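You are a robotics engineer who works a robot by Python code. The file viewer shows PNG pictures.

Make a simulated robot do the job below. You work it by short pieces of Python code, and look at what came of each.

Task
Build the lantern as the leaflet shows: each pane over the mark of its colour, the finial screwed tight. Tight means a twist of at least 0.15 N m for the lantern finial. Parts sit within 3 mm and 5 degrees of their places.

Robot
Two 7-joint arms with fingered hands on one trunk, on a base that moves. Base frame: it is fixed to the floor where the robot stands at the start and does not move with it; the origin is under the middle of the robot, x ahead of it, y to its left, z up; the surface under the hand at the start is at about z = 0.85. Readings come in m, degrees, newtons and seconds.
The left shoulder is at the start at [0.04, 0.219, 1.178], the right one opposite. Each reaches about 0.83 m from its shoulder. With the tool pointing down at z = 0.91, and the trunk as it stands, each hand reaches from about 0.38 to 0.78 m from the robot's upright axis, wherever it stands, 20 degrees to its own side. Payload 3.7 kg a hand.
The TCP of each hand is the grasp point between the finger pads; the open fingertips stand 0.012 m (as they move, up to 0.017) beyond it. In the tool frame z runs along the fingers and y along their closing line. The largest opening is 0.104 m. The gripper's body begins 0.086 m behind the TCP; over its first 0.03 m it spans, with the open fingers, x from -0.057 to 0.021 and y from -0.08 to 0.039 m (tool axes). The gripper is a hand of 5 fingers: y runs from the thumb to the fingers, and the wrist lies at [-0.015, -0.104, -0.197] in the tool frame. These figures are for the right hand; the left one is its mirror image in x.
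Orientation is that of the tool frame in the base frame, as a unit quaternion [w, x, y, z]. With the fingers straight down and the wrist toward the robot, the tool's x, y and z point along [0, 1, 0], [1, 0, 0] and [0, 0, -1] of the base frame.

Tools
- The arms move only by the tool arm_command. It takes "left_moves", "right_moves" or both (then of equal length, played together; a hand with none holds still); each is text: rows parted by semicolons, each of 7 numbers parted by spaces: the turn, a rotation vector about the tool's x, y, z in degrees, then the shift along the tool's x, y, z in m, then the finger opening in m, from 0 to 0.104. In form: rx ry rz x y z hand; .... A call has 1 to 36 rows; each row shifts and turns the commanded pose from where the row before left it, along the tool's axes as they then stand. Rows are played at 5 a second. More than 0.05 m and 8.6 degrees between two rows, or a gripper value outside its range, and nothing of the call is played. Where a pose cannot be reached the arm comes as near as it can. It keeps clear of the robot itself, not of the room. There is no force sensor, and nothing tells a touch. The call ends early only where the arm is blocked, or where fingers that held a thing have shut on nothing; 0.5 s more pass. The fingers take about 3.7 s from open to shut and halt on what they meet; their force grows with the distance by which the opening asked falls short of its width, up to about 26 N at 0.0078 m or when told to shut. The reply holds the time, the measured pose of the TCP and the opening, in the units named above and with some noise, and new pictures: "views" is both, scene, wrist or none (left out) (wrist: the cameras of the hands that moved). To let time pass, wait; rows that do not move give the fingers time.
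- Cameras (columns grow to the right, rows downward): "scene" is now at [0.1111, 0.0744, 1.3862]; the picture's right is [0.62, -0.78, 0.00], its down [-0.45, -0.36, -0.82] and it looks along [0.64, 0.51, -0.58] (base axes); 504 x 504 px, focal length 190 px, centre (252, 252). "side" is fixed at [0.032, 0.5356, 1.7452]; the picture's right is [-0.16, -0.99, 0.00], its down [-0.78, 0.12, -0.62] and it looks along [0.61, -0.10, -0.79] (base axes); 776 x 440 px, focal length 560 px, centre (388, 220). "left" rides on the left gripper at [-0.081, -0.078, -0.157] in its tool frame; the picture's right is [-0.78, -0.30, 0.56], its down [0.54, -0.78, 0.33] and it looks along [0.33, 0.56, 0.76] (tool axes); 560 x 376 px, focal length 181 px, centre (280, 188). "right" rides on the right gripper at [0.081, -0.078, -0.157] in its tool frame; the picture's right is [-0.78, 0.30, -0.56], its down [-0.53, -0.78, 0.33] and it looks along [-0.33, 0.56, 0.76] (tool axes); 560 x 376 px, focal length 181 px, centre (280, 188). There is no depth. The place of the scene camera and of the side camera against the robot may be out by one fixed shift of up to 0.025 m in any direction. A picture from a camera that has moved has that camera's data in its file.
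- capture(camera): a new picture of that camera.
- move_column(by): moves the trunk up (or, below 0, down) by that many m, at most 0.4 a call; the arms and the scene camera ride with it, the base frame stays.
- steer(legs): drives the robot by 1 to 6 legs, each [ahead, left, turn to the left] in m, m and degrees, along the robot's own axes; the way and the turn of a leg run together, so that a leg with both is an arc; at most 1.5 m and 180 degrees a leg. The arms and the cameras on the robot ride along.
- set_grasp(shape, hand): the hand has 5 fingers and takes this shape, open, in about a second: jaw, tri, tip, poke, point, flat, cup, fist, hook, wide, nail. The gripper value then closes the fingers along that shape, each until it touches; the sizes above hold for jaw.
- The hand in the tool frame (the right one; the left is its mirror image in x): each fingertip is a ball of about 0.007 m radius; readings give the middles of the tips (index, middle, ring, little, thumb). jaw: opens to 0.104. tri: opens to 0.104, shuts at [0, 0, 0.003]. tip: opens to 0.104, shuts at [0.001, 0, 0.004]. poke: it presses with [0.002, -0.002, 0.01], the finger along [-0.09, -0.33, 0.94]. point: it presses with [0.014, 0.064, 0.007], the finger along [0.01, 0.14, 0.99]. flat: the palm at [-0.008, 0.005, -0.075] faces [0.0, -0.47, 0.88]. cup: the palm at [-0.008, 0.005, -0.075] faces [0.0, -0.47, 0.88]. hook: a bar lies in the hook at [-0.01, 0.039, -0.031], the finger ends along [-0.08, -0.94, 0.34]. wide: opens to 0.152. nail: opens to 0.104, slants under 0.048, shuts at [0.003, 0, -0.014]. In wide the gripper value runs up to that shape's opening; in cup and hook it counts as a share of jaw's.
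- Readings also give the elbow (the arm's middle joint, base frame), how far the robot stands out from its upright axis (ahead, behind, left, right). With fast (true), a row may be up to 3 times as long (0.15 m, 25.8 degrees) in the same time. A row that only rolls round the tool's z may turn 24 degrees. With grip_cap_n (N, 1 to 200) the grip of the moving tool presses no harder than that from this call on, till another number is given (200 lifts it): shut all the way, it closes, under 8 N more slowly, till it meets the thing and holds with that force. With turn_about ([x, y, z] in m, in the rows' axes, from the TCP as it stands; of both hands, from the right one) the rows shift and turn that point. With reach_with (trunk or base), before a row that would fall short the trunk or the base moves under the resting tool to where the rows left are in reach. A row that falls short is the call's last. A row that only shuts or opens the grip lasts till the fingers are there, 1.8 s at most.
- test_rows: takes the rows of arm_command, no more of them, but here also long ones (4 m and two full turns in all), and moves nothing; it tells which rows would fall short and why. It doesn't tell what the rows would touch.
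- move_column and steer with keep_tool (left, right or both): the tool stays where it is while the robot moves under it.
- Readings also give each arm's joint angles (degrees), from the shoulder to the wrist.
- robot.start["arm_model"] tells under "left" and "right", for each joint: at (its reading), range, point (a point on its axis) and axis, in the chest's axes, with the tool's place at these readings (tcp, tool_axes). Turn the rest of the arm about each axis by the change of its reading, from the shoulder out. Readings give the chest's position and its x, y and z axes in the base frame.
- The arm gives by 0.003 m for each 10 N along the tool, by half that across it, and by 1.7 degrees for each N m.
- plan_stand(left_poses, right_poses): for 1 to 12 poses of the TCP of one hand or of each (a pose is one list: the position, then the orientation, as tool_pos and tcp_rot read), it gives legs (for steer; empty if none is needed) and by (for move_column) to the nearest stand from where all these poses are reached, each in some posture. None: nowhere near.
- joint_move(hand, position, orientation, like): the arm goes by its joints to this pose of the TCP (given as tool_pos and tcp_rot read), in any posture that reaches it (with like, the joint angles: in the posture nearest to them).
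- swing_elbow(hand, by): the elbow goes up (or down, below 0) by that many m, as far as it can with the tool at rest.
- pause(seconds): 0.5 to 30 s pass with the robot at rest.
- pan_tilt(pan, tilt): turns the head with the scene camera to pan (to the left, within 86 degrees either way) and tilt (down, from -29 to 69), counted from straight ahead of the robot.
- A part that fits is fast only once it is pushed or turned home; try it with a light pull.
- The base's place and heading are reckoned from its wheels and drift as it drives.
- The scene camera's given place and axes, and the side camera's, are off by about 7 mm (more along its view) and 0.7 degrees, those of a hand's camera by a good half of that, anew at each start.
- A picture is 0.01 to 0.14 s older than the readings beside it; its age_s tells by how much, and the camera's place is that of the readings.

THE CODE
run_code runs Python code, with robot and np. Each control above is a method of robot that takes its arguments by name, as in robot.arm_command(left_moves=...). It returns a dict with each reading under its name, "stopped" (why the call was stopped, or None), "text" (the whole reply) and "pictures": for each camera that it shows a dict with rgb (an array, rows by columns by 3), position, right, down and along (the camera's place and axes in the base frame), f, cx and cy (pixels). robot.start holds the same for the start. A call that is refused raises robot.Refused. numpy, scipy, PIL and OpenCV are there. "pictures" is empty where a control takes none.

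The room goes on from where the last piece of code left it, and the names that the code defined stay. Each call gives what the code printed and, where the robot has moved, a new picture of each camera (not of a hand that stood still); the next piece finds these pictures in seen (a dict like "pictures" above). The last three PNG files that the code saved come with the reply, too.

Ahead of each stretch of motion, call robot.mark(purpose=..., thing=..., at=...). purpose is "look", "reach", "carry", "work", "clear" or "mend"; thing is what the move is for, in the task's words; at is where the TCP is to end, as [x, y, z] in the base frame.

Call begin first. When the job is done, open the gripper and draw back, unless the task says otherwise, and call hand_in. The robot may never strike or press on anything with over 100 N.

Request:
begin()

```text
The code runs in /workdir/runs/start0.
time: 0.0
left_tool_pos: [0.2527, 0.3949, 1.1937]
left_tcp_rot: [0.001, 0.707, 0.707, 0.0]
left_width: 0.1037
left_shape: jaw
left_fingertips: [[-0.0052, 0.0583, 0.0034], [0.0106, 0.0588, 0.0038], [0.0283, 0.0598, 0.0012], [0.0438, 0.0572, -0.019], [0.0003, -0.0588, 0.0013]]
left_joint angles: [66.6, 121.1, -24.4, 127.8, 116.6, -80.6, 21.1]
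left_elbow: [-0.096, 0.4951, 1.256]
right_tool_pos: [0.4894, 0.0529, 1.0709]
right_tcp_rot: [0.0, 0.707, 0.707, -0.001]
right_width: 0.1037
right_shape: jaw
right_fingertips: [[0.0054, 0.0586, 0.0039], [-0.0106, 0.0597, 0.0043], [-0.0279, 0.059, 0.0004], [-0.0432, 0.0567, -0.0197], [-0.0003, -0.0592, 0.0024]]
right_joint angles: [96.8, 9.5, -81.1, 96.3, 60.7, -96.1, 82.9]
right_elbow: [0.3551, -0.2529, 1.2173]
trunk travel left (down, up): [-0.414, 0.057]
robot x, y, heading: [0.0005, -0.0006, 0.0]
stands out: [0.565, 0.334, 0.573, 0.305]
chest position: [0.0026, 0.0029, 1.1779]
chest axes: [[1.0, 0.0, -0.0008], [0.0, 1.0, -0.002], [0.0008, 0.002, 1.0]]
head pan, tilt: [38.5, 35.2]
at 0 s; pictures: scene, right, left, side
```

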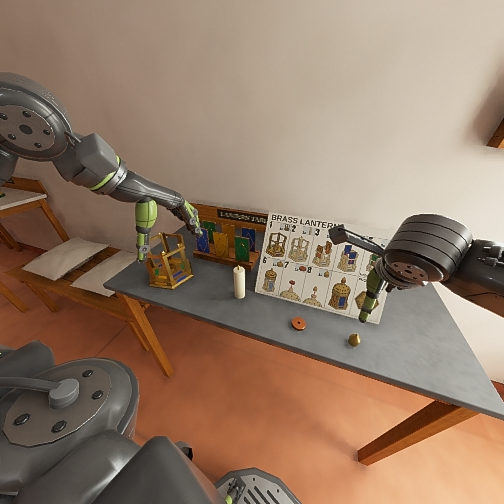

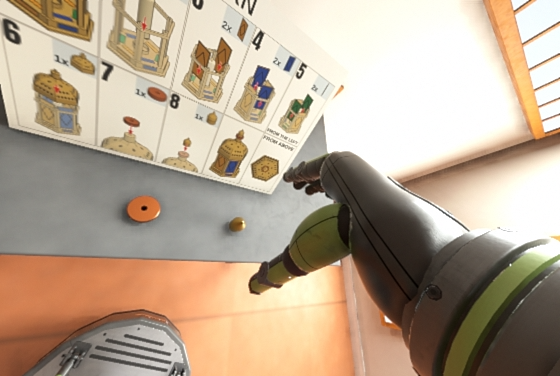

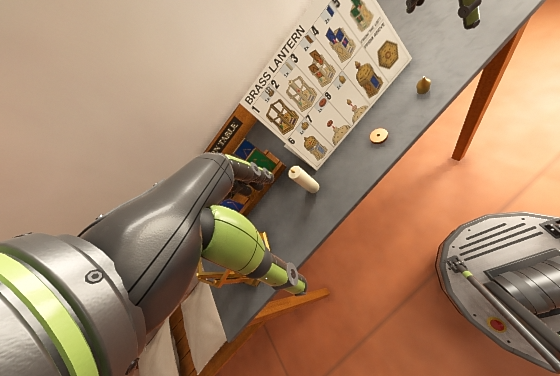

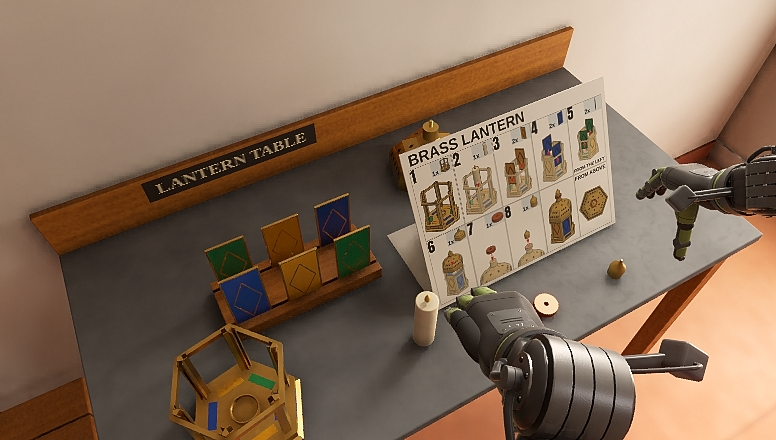

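```python
from PIL import Image
import json
print(robot.start.keys())
P=robot.start['pictures']
for k,v in P.items():
    print(k, {a:(b if a!='rgb' else b.shape) for a,b in v.items()})
print(json.dumps(robot.start['arm_model']))
def crop(p,box,s,name):
    im=Image.fromarray(p['rgb'] if isinstance(p,dict) else p).crop(box)
    im=im.resize((int(im.width*s),int(im.height*s)),Image.LANCZOS); im.save(name)
crop(P['side'],(380,60,640,320),4,'a.png')
crop(P['right'],(0,0,360,240),3.5,'b.png')
crop(P['side'],(150,180,410,440),4,'c.png')
```

```text
dict_keys(['stopped', 'text', 'time', 'left_tool_pos', 'left_tcp_rot', 'left_width', 'left_shape', 'left_fingertips', 'left_joint angles', 'left_elbow', 'right_tool_pos', 'right_tcp_rot', 'right_width', 'right_shape', 'right_fingertips', 'right_joint angles', 'right_elbow', 'trunk travel left (down, up)', 'robot x, y, heading', 'stands out', 'chest position', 'chest axes', 'head pan, tilt', 'pictures', 'arm_model'])
scene {'position': array([0.1111, 0.0744, 1.3862]), 'right': array([ 0.6227, -0.7824,  0.001 ]), 'down': array([-0.4518, -0.3607, -0.8159]), 'along': array([ 0.6388,  0.5076, -0.5781]), 'f': 190.4, 'cx': 252.0, 'cy': 252.0, 'age_s': 0.027, 'rgb': (504, 504, 3)}
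right {'position': array([0.411 , 0.1337, 1.2268]), 'right': array([ 0.2963, -0.7767,  0.5559]), 'down': array([-0.7775, -0.5341, -0.3319]), 'along': array([ 0.5547, -0.3338, -0.7622]), 'f': 181.2, 'cx': 280.0, 'cy': 188.0, 'age_s': 0.03, 'rgb': (376, 560, 3)}
left {'position': array([0.1759, 0.3139, 1.3509]), 'right': array([-0.2967, -0.7777, -0.5542]), 'down': array([-0.7776,  0.5336, -0.3325]), 'along': array([ 0.5544,  0.3323, -0.7631]), 'f': 181.2, 'cx': 280.0, 'cy': 188.0, 'age_s': 0.036, 'rgb': (376, 560, 3)}
side {'position': array([0.032 , 0.5356, 1.7452]), 'right': array([-0.1558, -0.9878,  0.    ]), 'down': array([-0.7763,  0.1224, -0.6184]), 'along': array([ 0.6108, -0.0963, -0.7859]), 'f': 560.3, 'cx': 388.0, 'cy': 220.0, 'age_s': 0.119, 'rgb': (440, 776, 3)}
{"left": {"at": [66.57, 121.12, -24.41, 127.76, 116.59, -80.63, 21.08], "range": [[-66.0, 170.0], [-23.0, 147.0], [-147.0, 147.0], [2.0, 144.0], [-164.0, 164.0], [-115.0, 115.0], [-172.0, 172.0]], "point": [[0.039, 0.1483, 0.0009], [0.039, 0.2168, 0.0011], [-0.0061, 0.2982, 0.0207], [-0.0977, 0.4925, 0.0806], [-0.0188, 0.4752, 0.1321], [0.147, 0.4043, 0.2164], [0.1802, 0.4044, 0.1725]], "axis": [[0.0, -1.0, -0.002], [0.3968, -0.0018, 0.9179], [0.4744, -0.8557, -0.2068], [0.5516, 0.472, -0.6877], [-0.8329, 0.3562, -0.4236], [-0.2871, -0.9324, -0.2195], [-0.6025, -0.0024, 0.7981]], "slides": [false, false, false, false, false, false, false], "tcp": [0.2516, 0.3899, 0.0192], "tool_axes": [[0.0, 1.0, 0.003], [1.0, 0.0, 0.0008], [0.0008, 0.003, -1.0]]}, "right": {"at": [96.84, 9.51, -81.06, 96.29, 60.7, -96.06, 82.86], "range": [[-66.0, 170.0], [-23.0, 147.0], [-147.0, 147.0], [2.0, 144.0], [-164.0, 164.0], [-115.0, 115.0], [-172.0, 172.0]], "point": [[0.039, -0.153, 0.0003], [0.039, -0.2215, 0.0002], [0.1322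, -0.2372, 0.0114], [0.3525, -0.2545, 0.0411], [0.3756, -0.1633, 0.059], [0.3826, 0.0331, 0.0912], [0.4157, 0.0332, 0.0473]], "axis": [[0.0, -1.0, -0.002], [0.1199, 0.002, -0.9928], [0.9791, -0.1655, 0.1179], [-0.1439, -0.1551, 0.9774], [0.0354, 0.9862, 0.1617], [0.792, -0.1264, 0.5973], [0.6024, 0.0022, -0.7982]], "slides": [false, false, false, false, false, false, false], "tcp": [0.4872, 0.0487, -0.1059], "tool_axes": [[0.0004, 1.0, 0.003], [1.0, -0.0004, 0.0007], [0.0007, 0.003, -1.0]]}}
at 0 s; pictures: a.png, b.png, c.png
```

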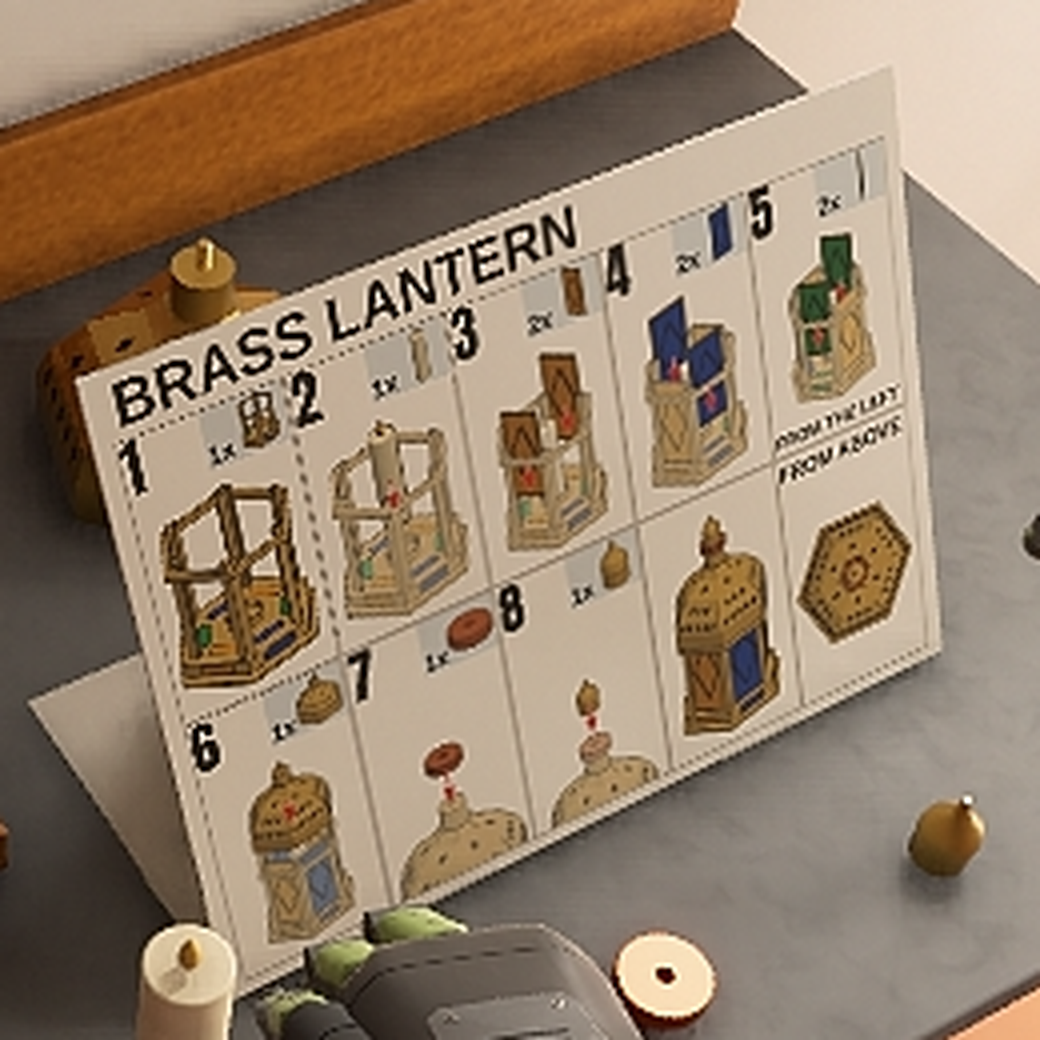

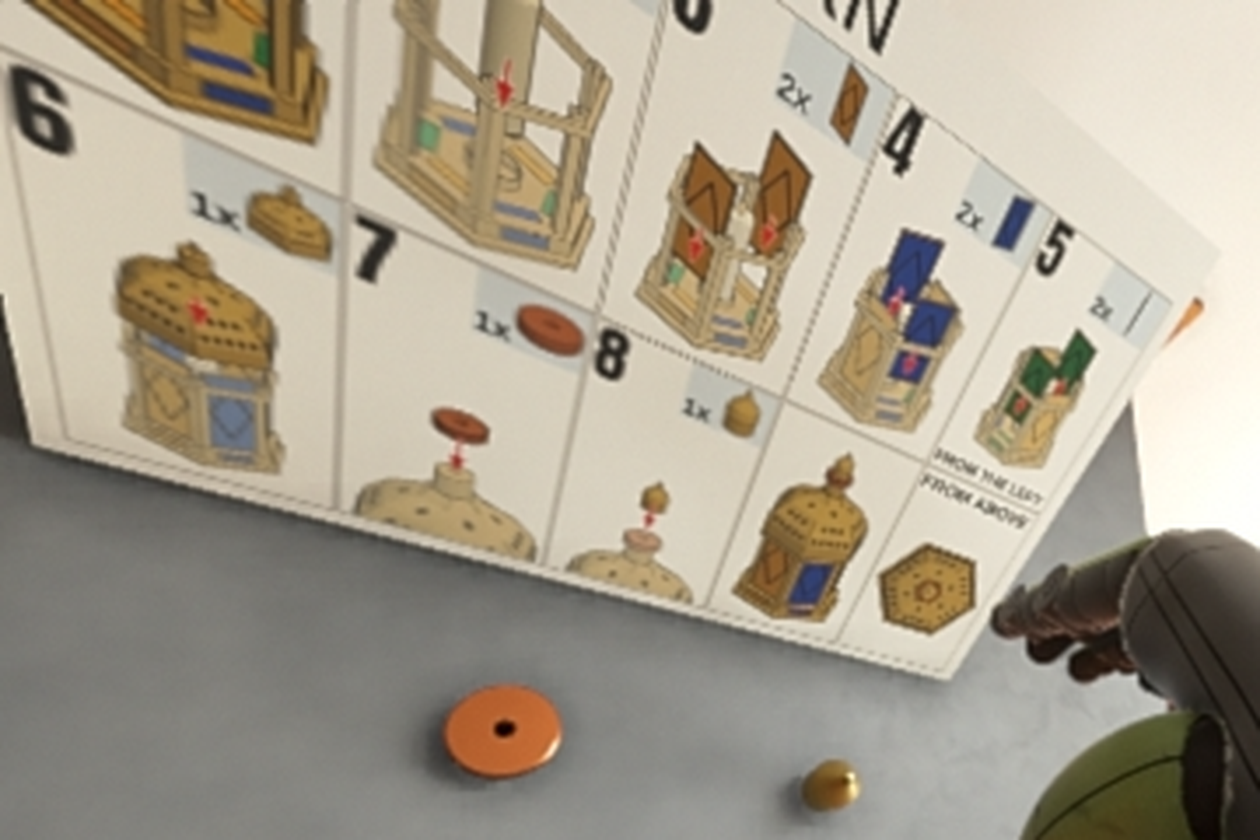

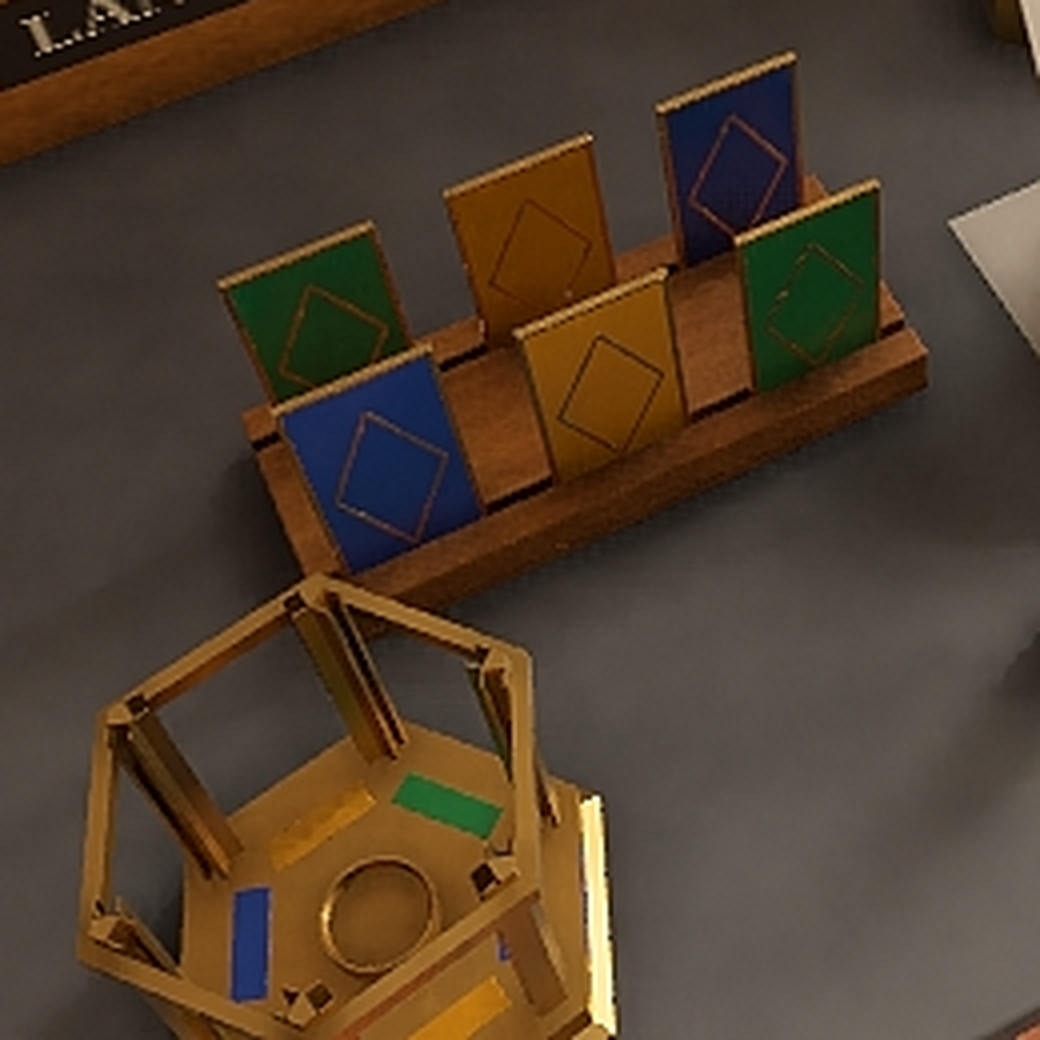

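```python
def ray(p,u,v):
    d=p['along']+p['right']*(u-p['cx'])/p['f']+p['down']*(v-p['cy'])/p['f']
    return np.array(p['position']),d/np.linalg.norm(d)
def onz(p,u,v,z):
    o,d=ray(p,u,v); return o+d*(z-o[2])/d[2]
def proj(p,X):
    X=np.asarray(X)-p['position']; z=X@p['along']
    return np.stack([p['cx']+p['f']*(X@p['right'])/z,p['cy']+p['f']*(X@p['down'])/z],-1)
def tri(obs):
    A=np.zeros((3,3));b=np.zeros(3)
    for p,u,v in obs:
        o,d=ray(p,u,v);M=np.eye(3)-np.outer(d,d);A+=M;b+=M@o
    X=np.linalg.solve(A,b)
    return X,[np.round(proj(p,X)-[u,v],1) for p,u,v in obs]
def avg(cam,n=8):
    ims=[robot.capture(camera=cam)['pictures'][cam] for i in range(n)]
    p=dict(ims[-1]); p['rgb']=np.clip(np.mean([i['rgb'].astype(float) for i in ims],0)+.5,0,255).astype(np.uint8)
    for k in ['position','right','down','along']:
        p[k]=np.mean([i[k] for i in ims],0)
    return p
np.set_printoptions(precision=4,suppress=True)
r=robot.capture(camera='scene'); print(r['text'])
S0={c:avg(c,8) for c in ['scene','side','left','right']}
r=robot.capture(camera='scene'); print(r['text'])
crop(S0['scene'],(120,190,280,320),7,'a.png')
crop(S0['scene'],(240,200,400,360),6,'b.png')
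crop(S0['left'],(180,0,480,320),3.5,'c.png')
for n,(u,v) in dict(lant=(245,410),candle=(423,340),washer=(546,307),fin=(615,273),tl=(98,437),tr=(762,238),rack1=(382,277),rack2=(245,338)).items():
    print(n,onz(S0['side'],u,v,0.85))
```

```text
taken
taken
lant [0.3803 0.713  0.85  ]
candle [0.4558 0.4071 0.85  ]
washer [0.485  0.1744 0.85  ]
fin [0.5348 0.0215 0.85  ]
tl [0.3732 0.9393 0.85  ]
tr [ 0.5673 -0.2996  0.85  ]
rack1 [0.5947 0.4583 0.85  ]
rack2 [0.5079 0.713  0.85  ]
at 0 s; pictures: a.png, b.png, c.png
```

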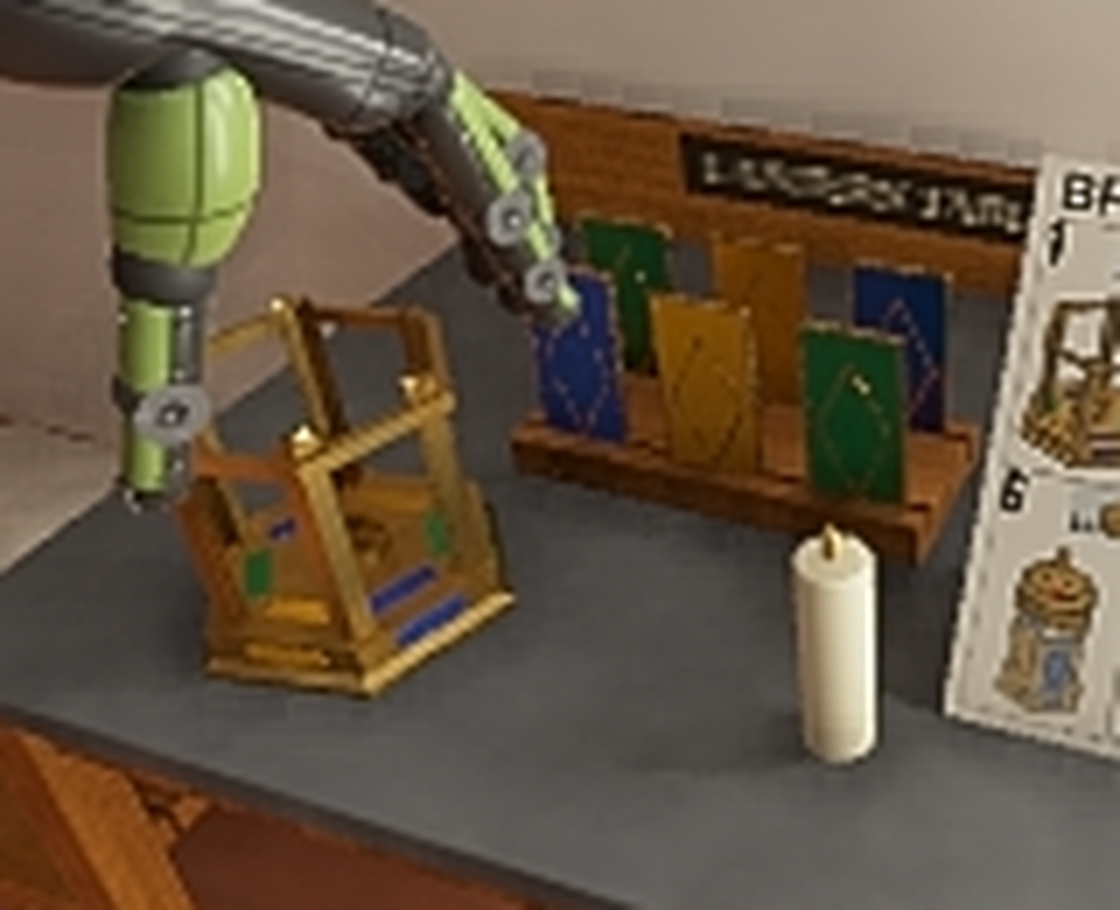

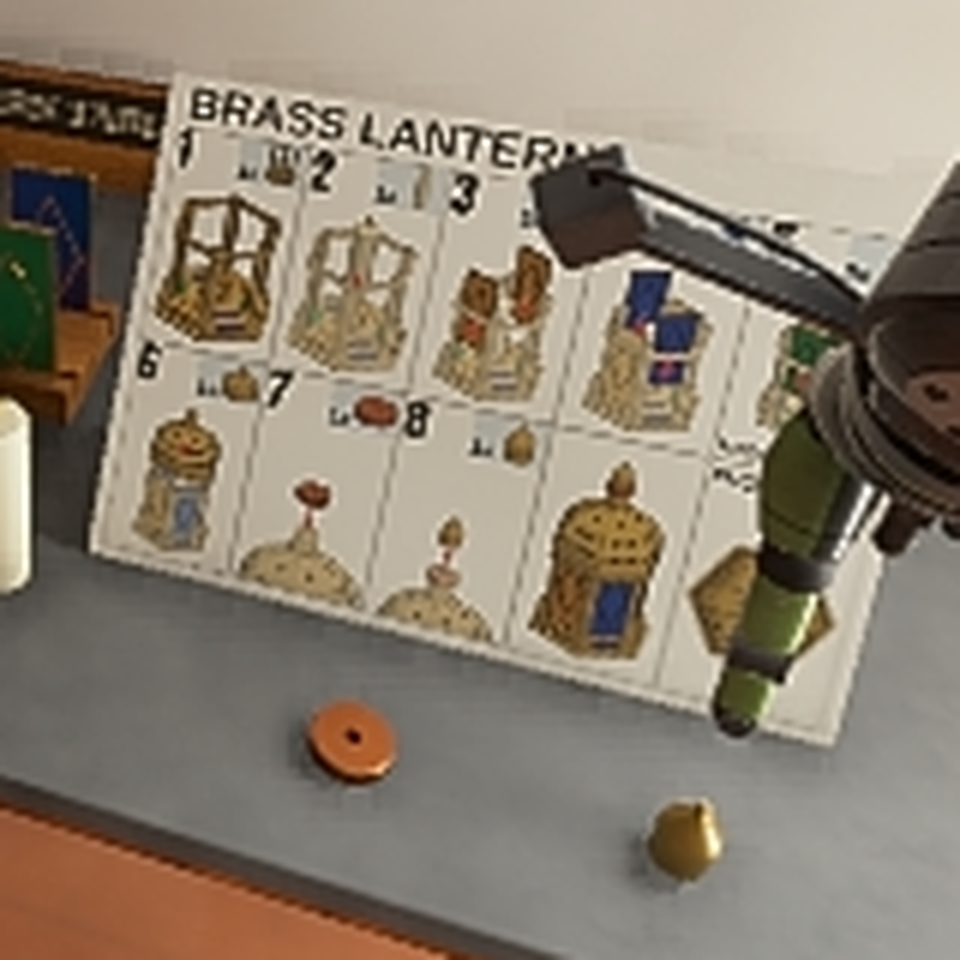

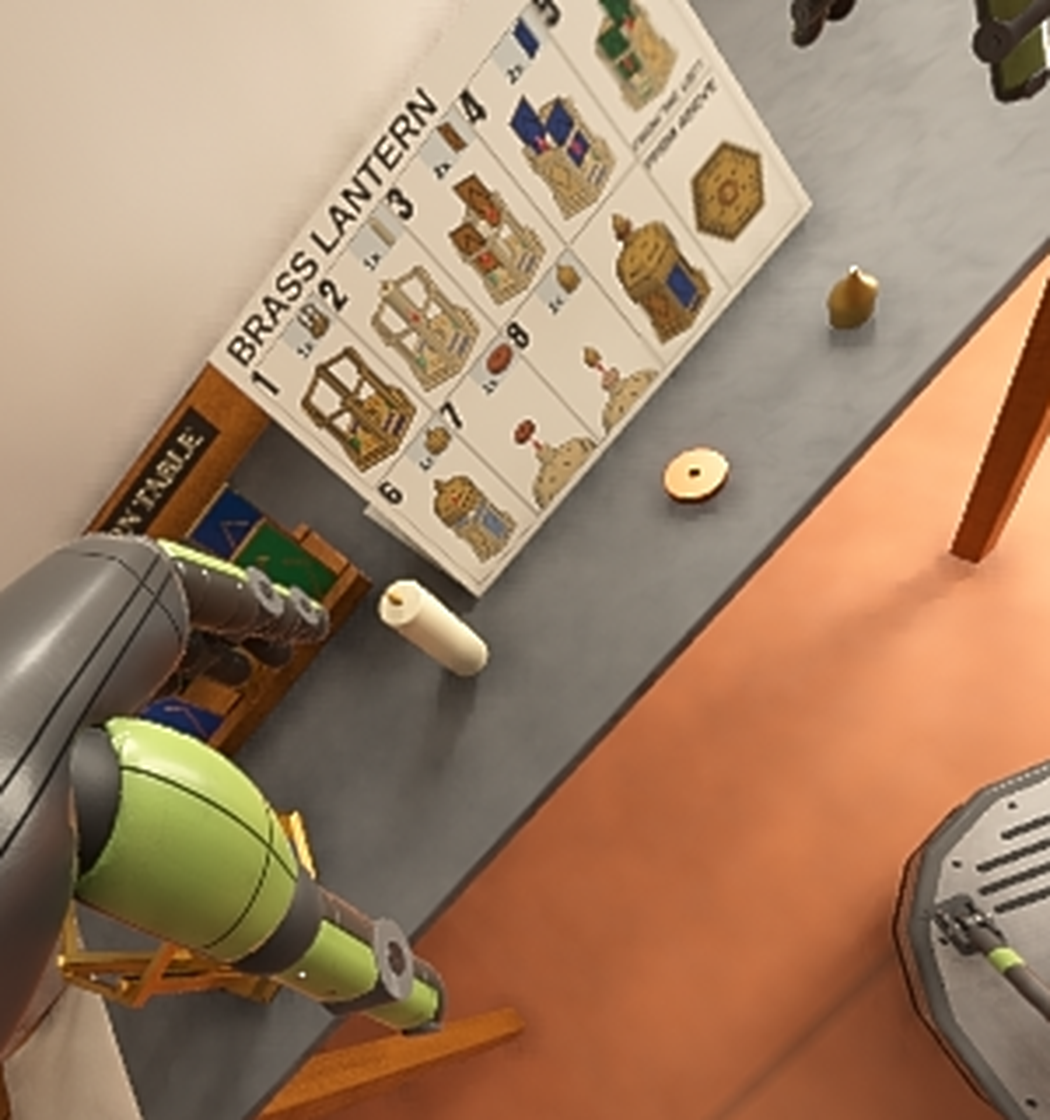

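```python
from PIL import ImageDraw
def zoom(p,box,s,name,pts=None,lines=None,gain=1.0,gamma=1.0):
    a=p['rgb'].astype(float)/255
    a=np.clip((a*gain)**gamma,0,1)
    im=Image.fromarray((a*255).astype(np.uint8)).crop(box)
    im=im.resize((int(im.width*s),int(im.height*s)),Image.BICUBIC)
    d=ImageDraw.Draw(im)
    f=lambda X:tuple((proj(p,np.asarray(X))-box[:2])*s)
    if lines is not None:
        for L in lines:
            d.line([f(X) for X in L],fill=(0,255,255),width=1)
    if pts is not None:
        for X in pts:
            x,y=f(X); d.line([x-5,y,x+5,y],fill=(255,0,255)); d.line([x,y-5,x,y+5],fill=(255,0,255))
    if name: im.save(name)
    return im
zoom(S0['side'],(160,310,320,440),8,'a.png',gamma=.7)
zoom(S0['side'],(195,180,395,340),6,'b.png',gamma=.7)
zoom(S0['side'],(380,140,776,360),3.5,'c.png',gamma=.8)
```

```text
at 0 s; pictures: a.png, b.png, c.png
```

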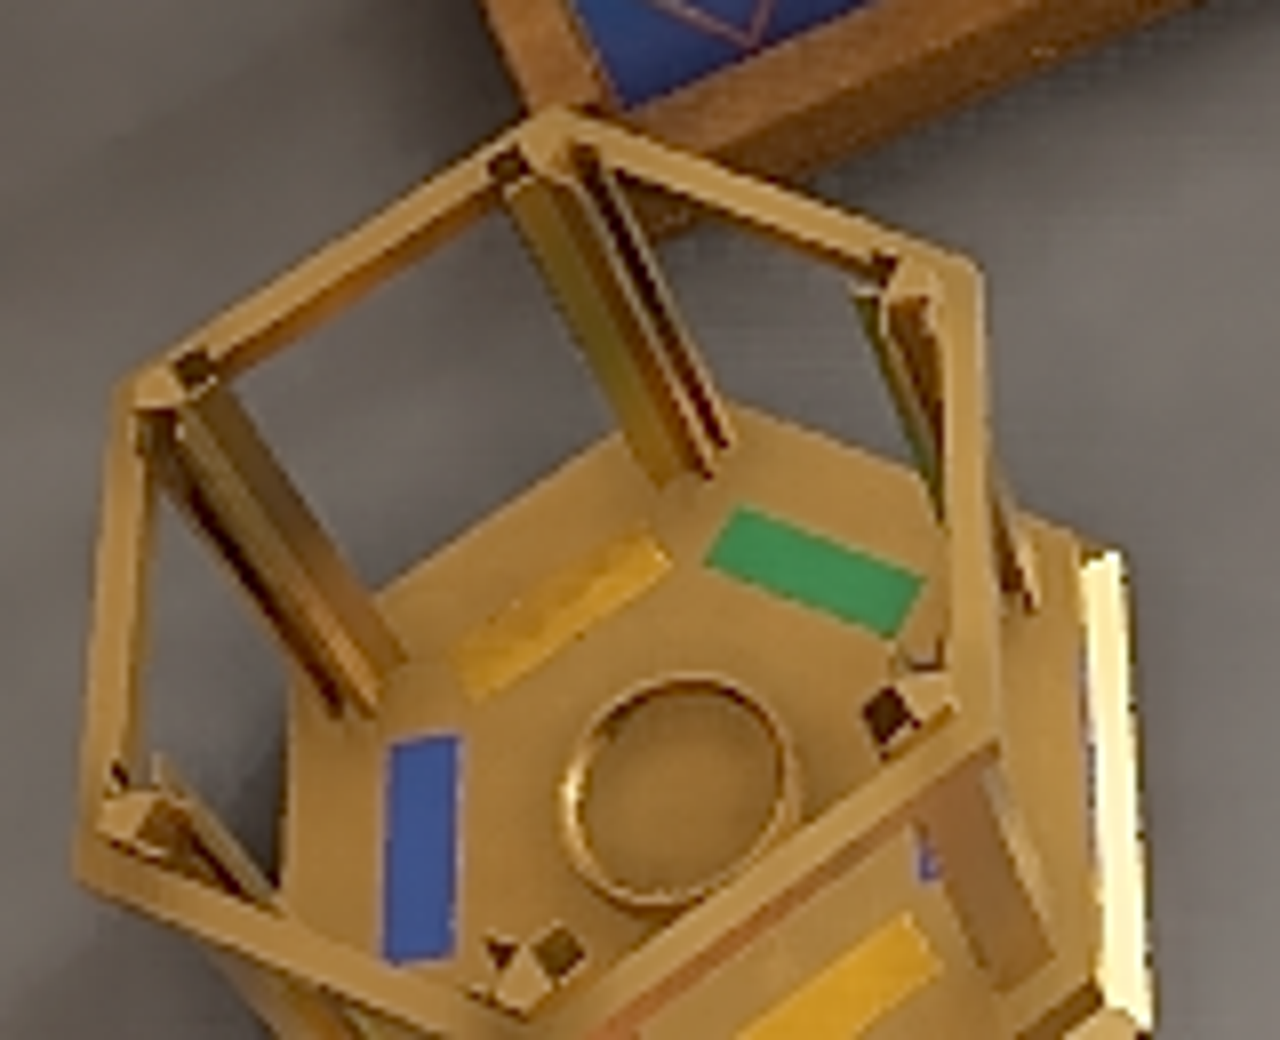

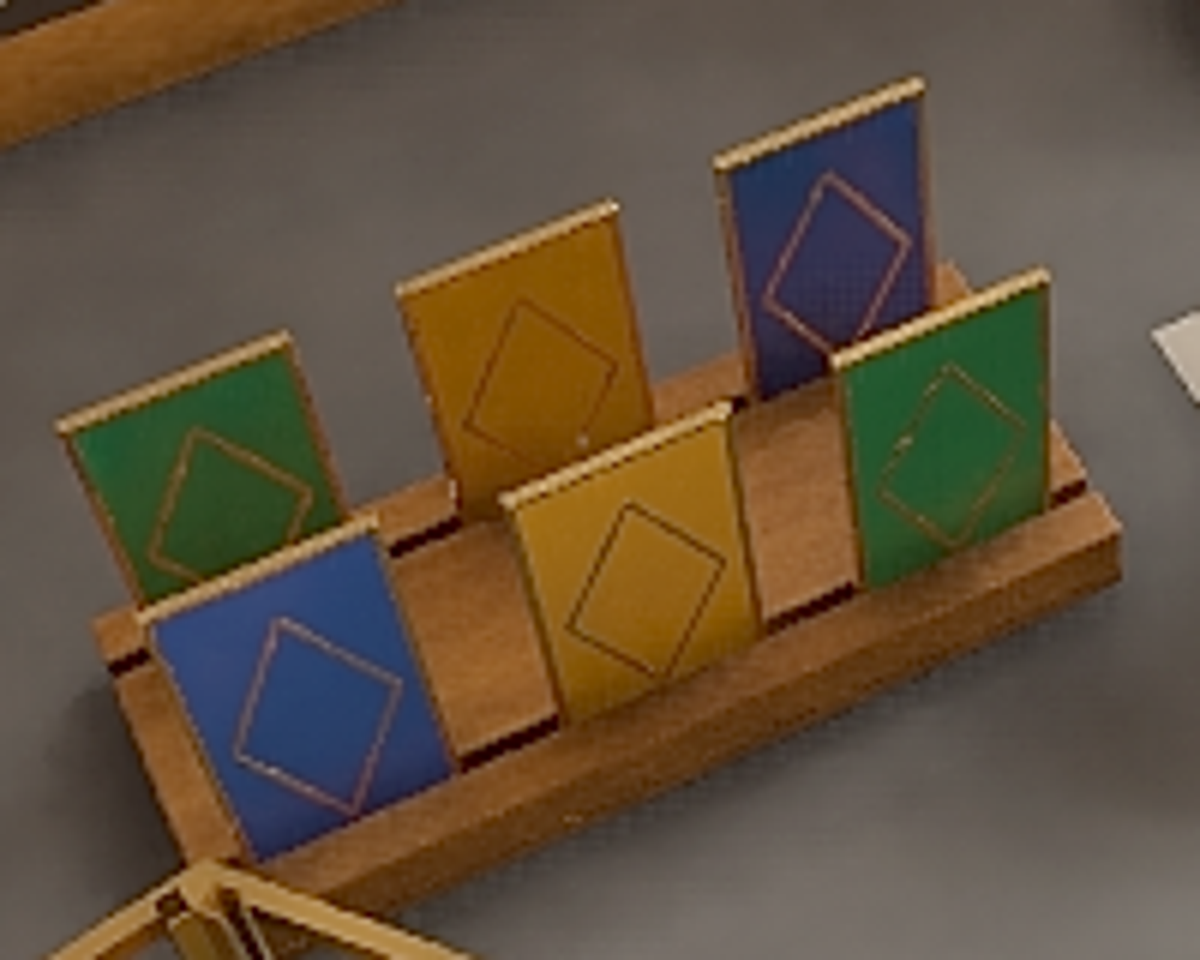

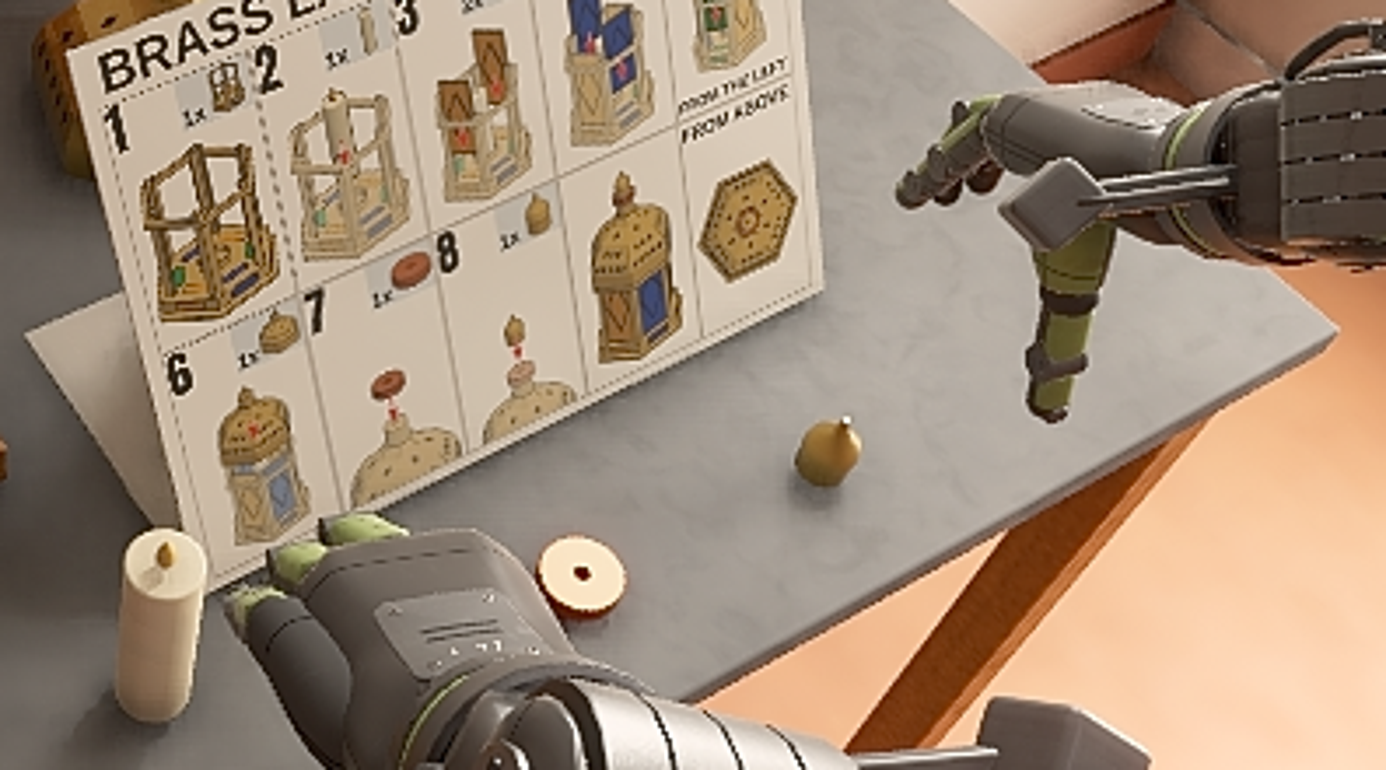

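```python
zoom(S0['scene'],(135,220,205,295),15,'a.png',gamma=.7)
zoom(S0['scene'],(188,212,268,305),13,'b.png',gamma=.7)
zoom(S0['left'],(230,110,400,215),8,'c.png',gamma=.8)
```

```text
at 0 s; pictures: a.png, b.png, c.png
```

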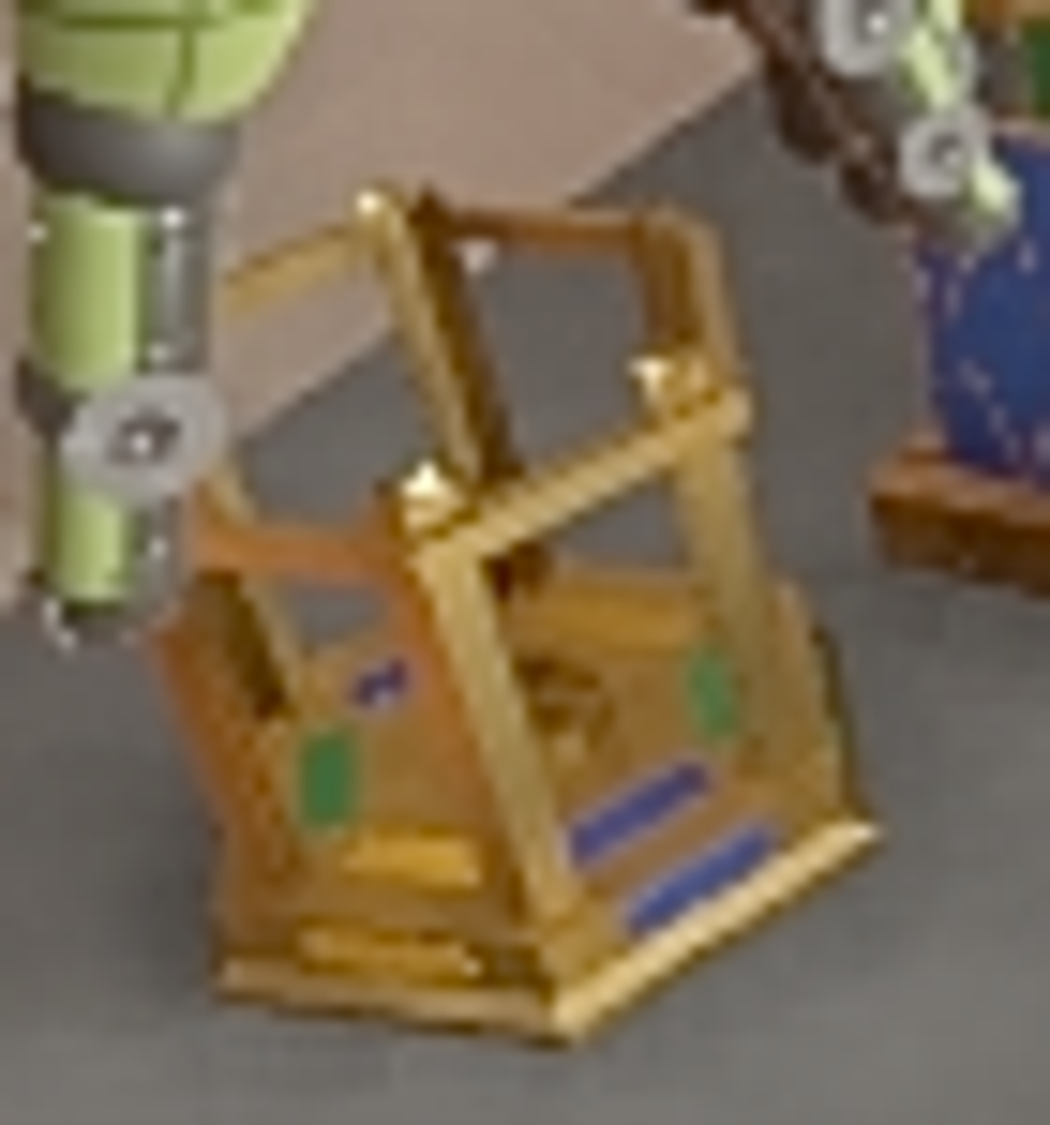

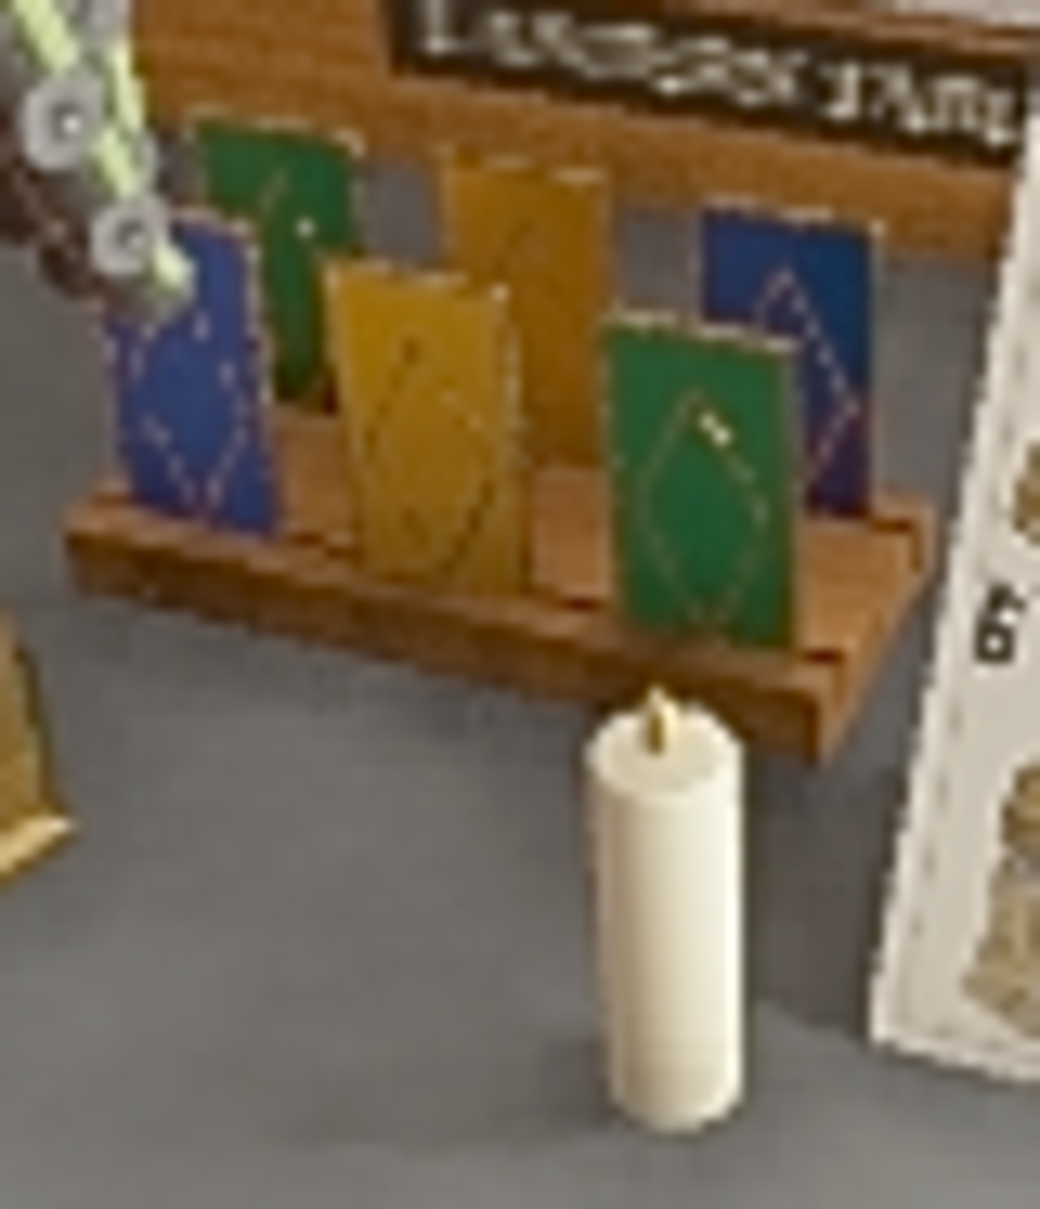

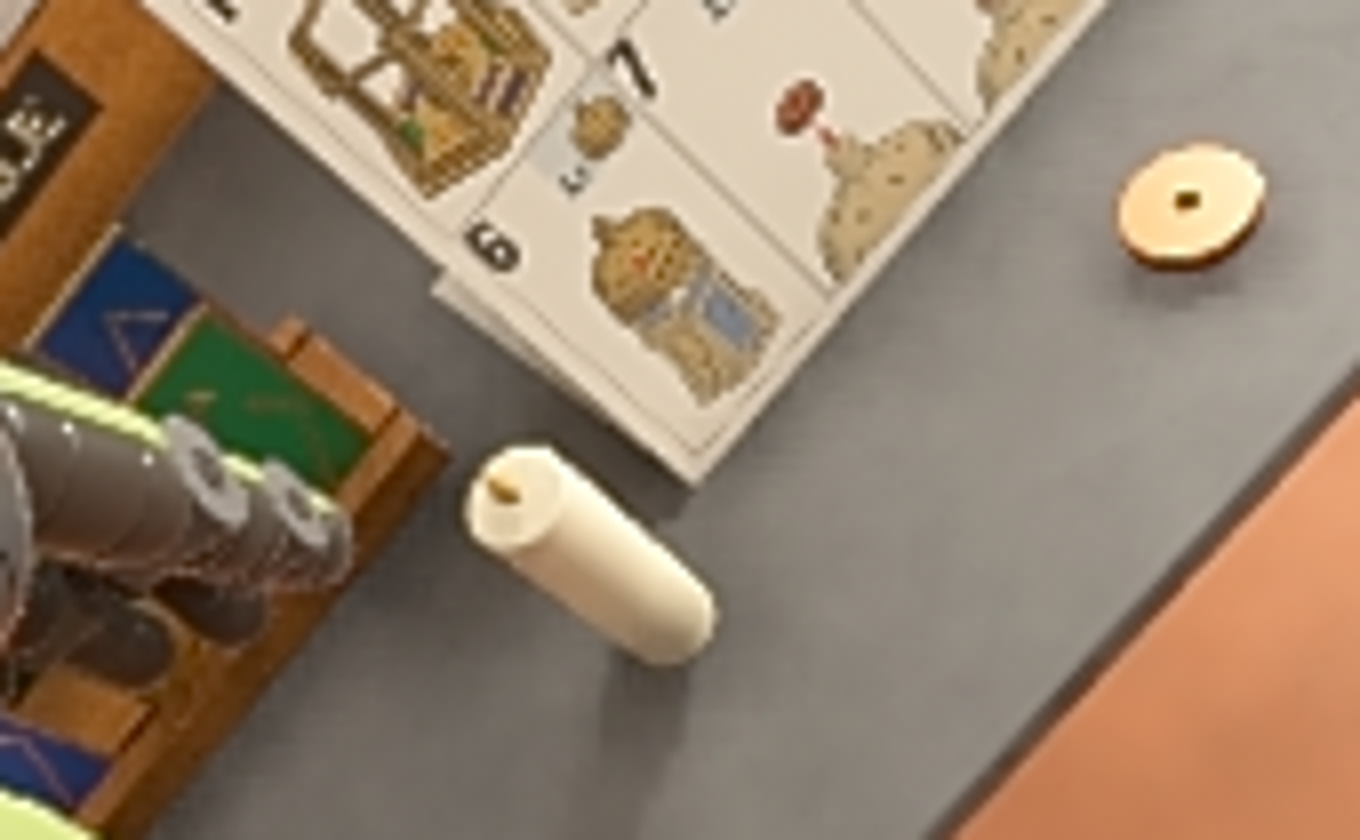

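```python
def sheet(ims,name,cols=3):
    w=max(i.width for i in ims);h=max(i.height for i in ims);rows=(len(ims)+cols-1)//cols
    o=Image.new('RGB',(w*cols,h*rows))
    for k,i in enumerate(ims): o.paste(i,((k%cols)*w,(k//cols)*h))
    o.save(name)
sheet([zoom(S0['side'],(596,248,636,288),10,None),zoom(S0['scene'],(334,320,374,360),10,None),zoom(S0['left'],(403,65,443,105),10,None),zoom(S0['right'],(217,204,257,244),10,None),
zoom(S0['side'],(526,284,566,324),10,None),zoom(S0['scene'],(278,304,318,344),10,None),zoom(S0['left'],(359,115,399,155),10,None),zoom(S0['right'],(124,189,164,229),10,None)],'a.png',4)
zoom(S0['side'],(375,105,475,205),10,'b.png',gamma=.7)
zoom(S0['side'],(395,275,475,355),10,'c.png',gamma=.9)
```

```text
at 0 s; pictures: a.png, b.png, c.png
```

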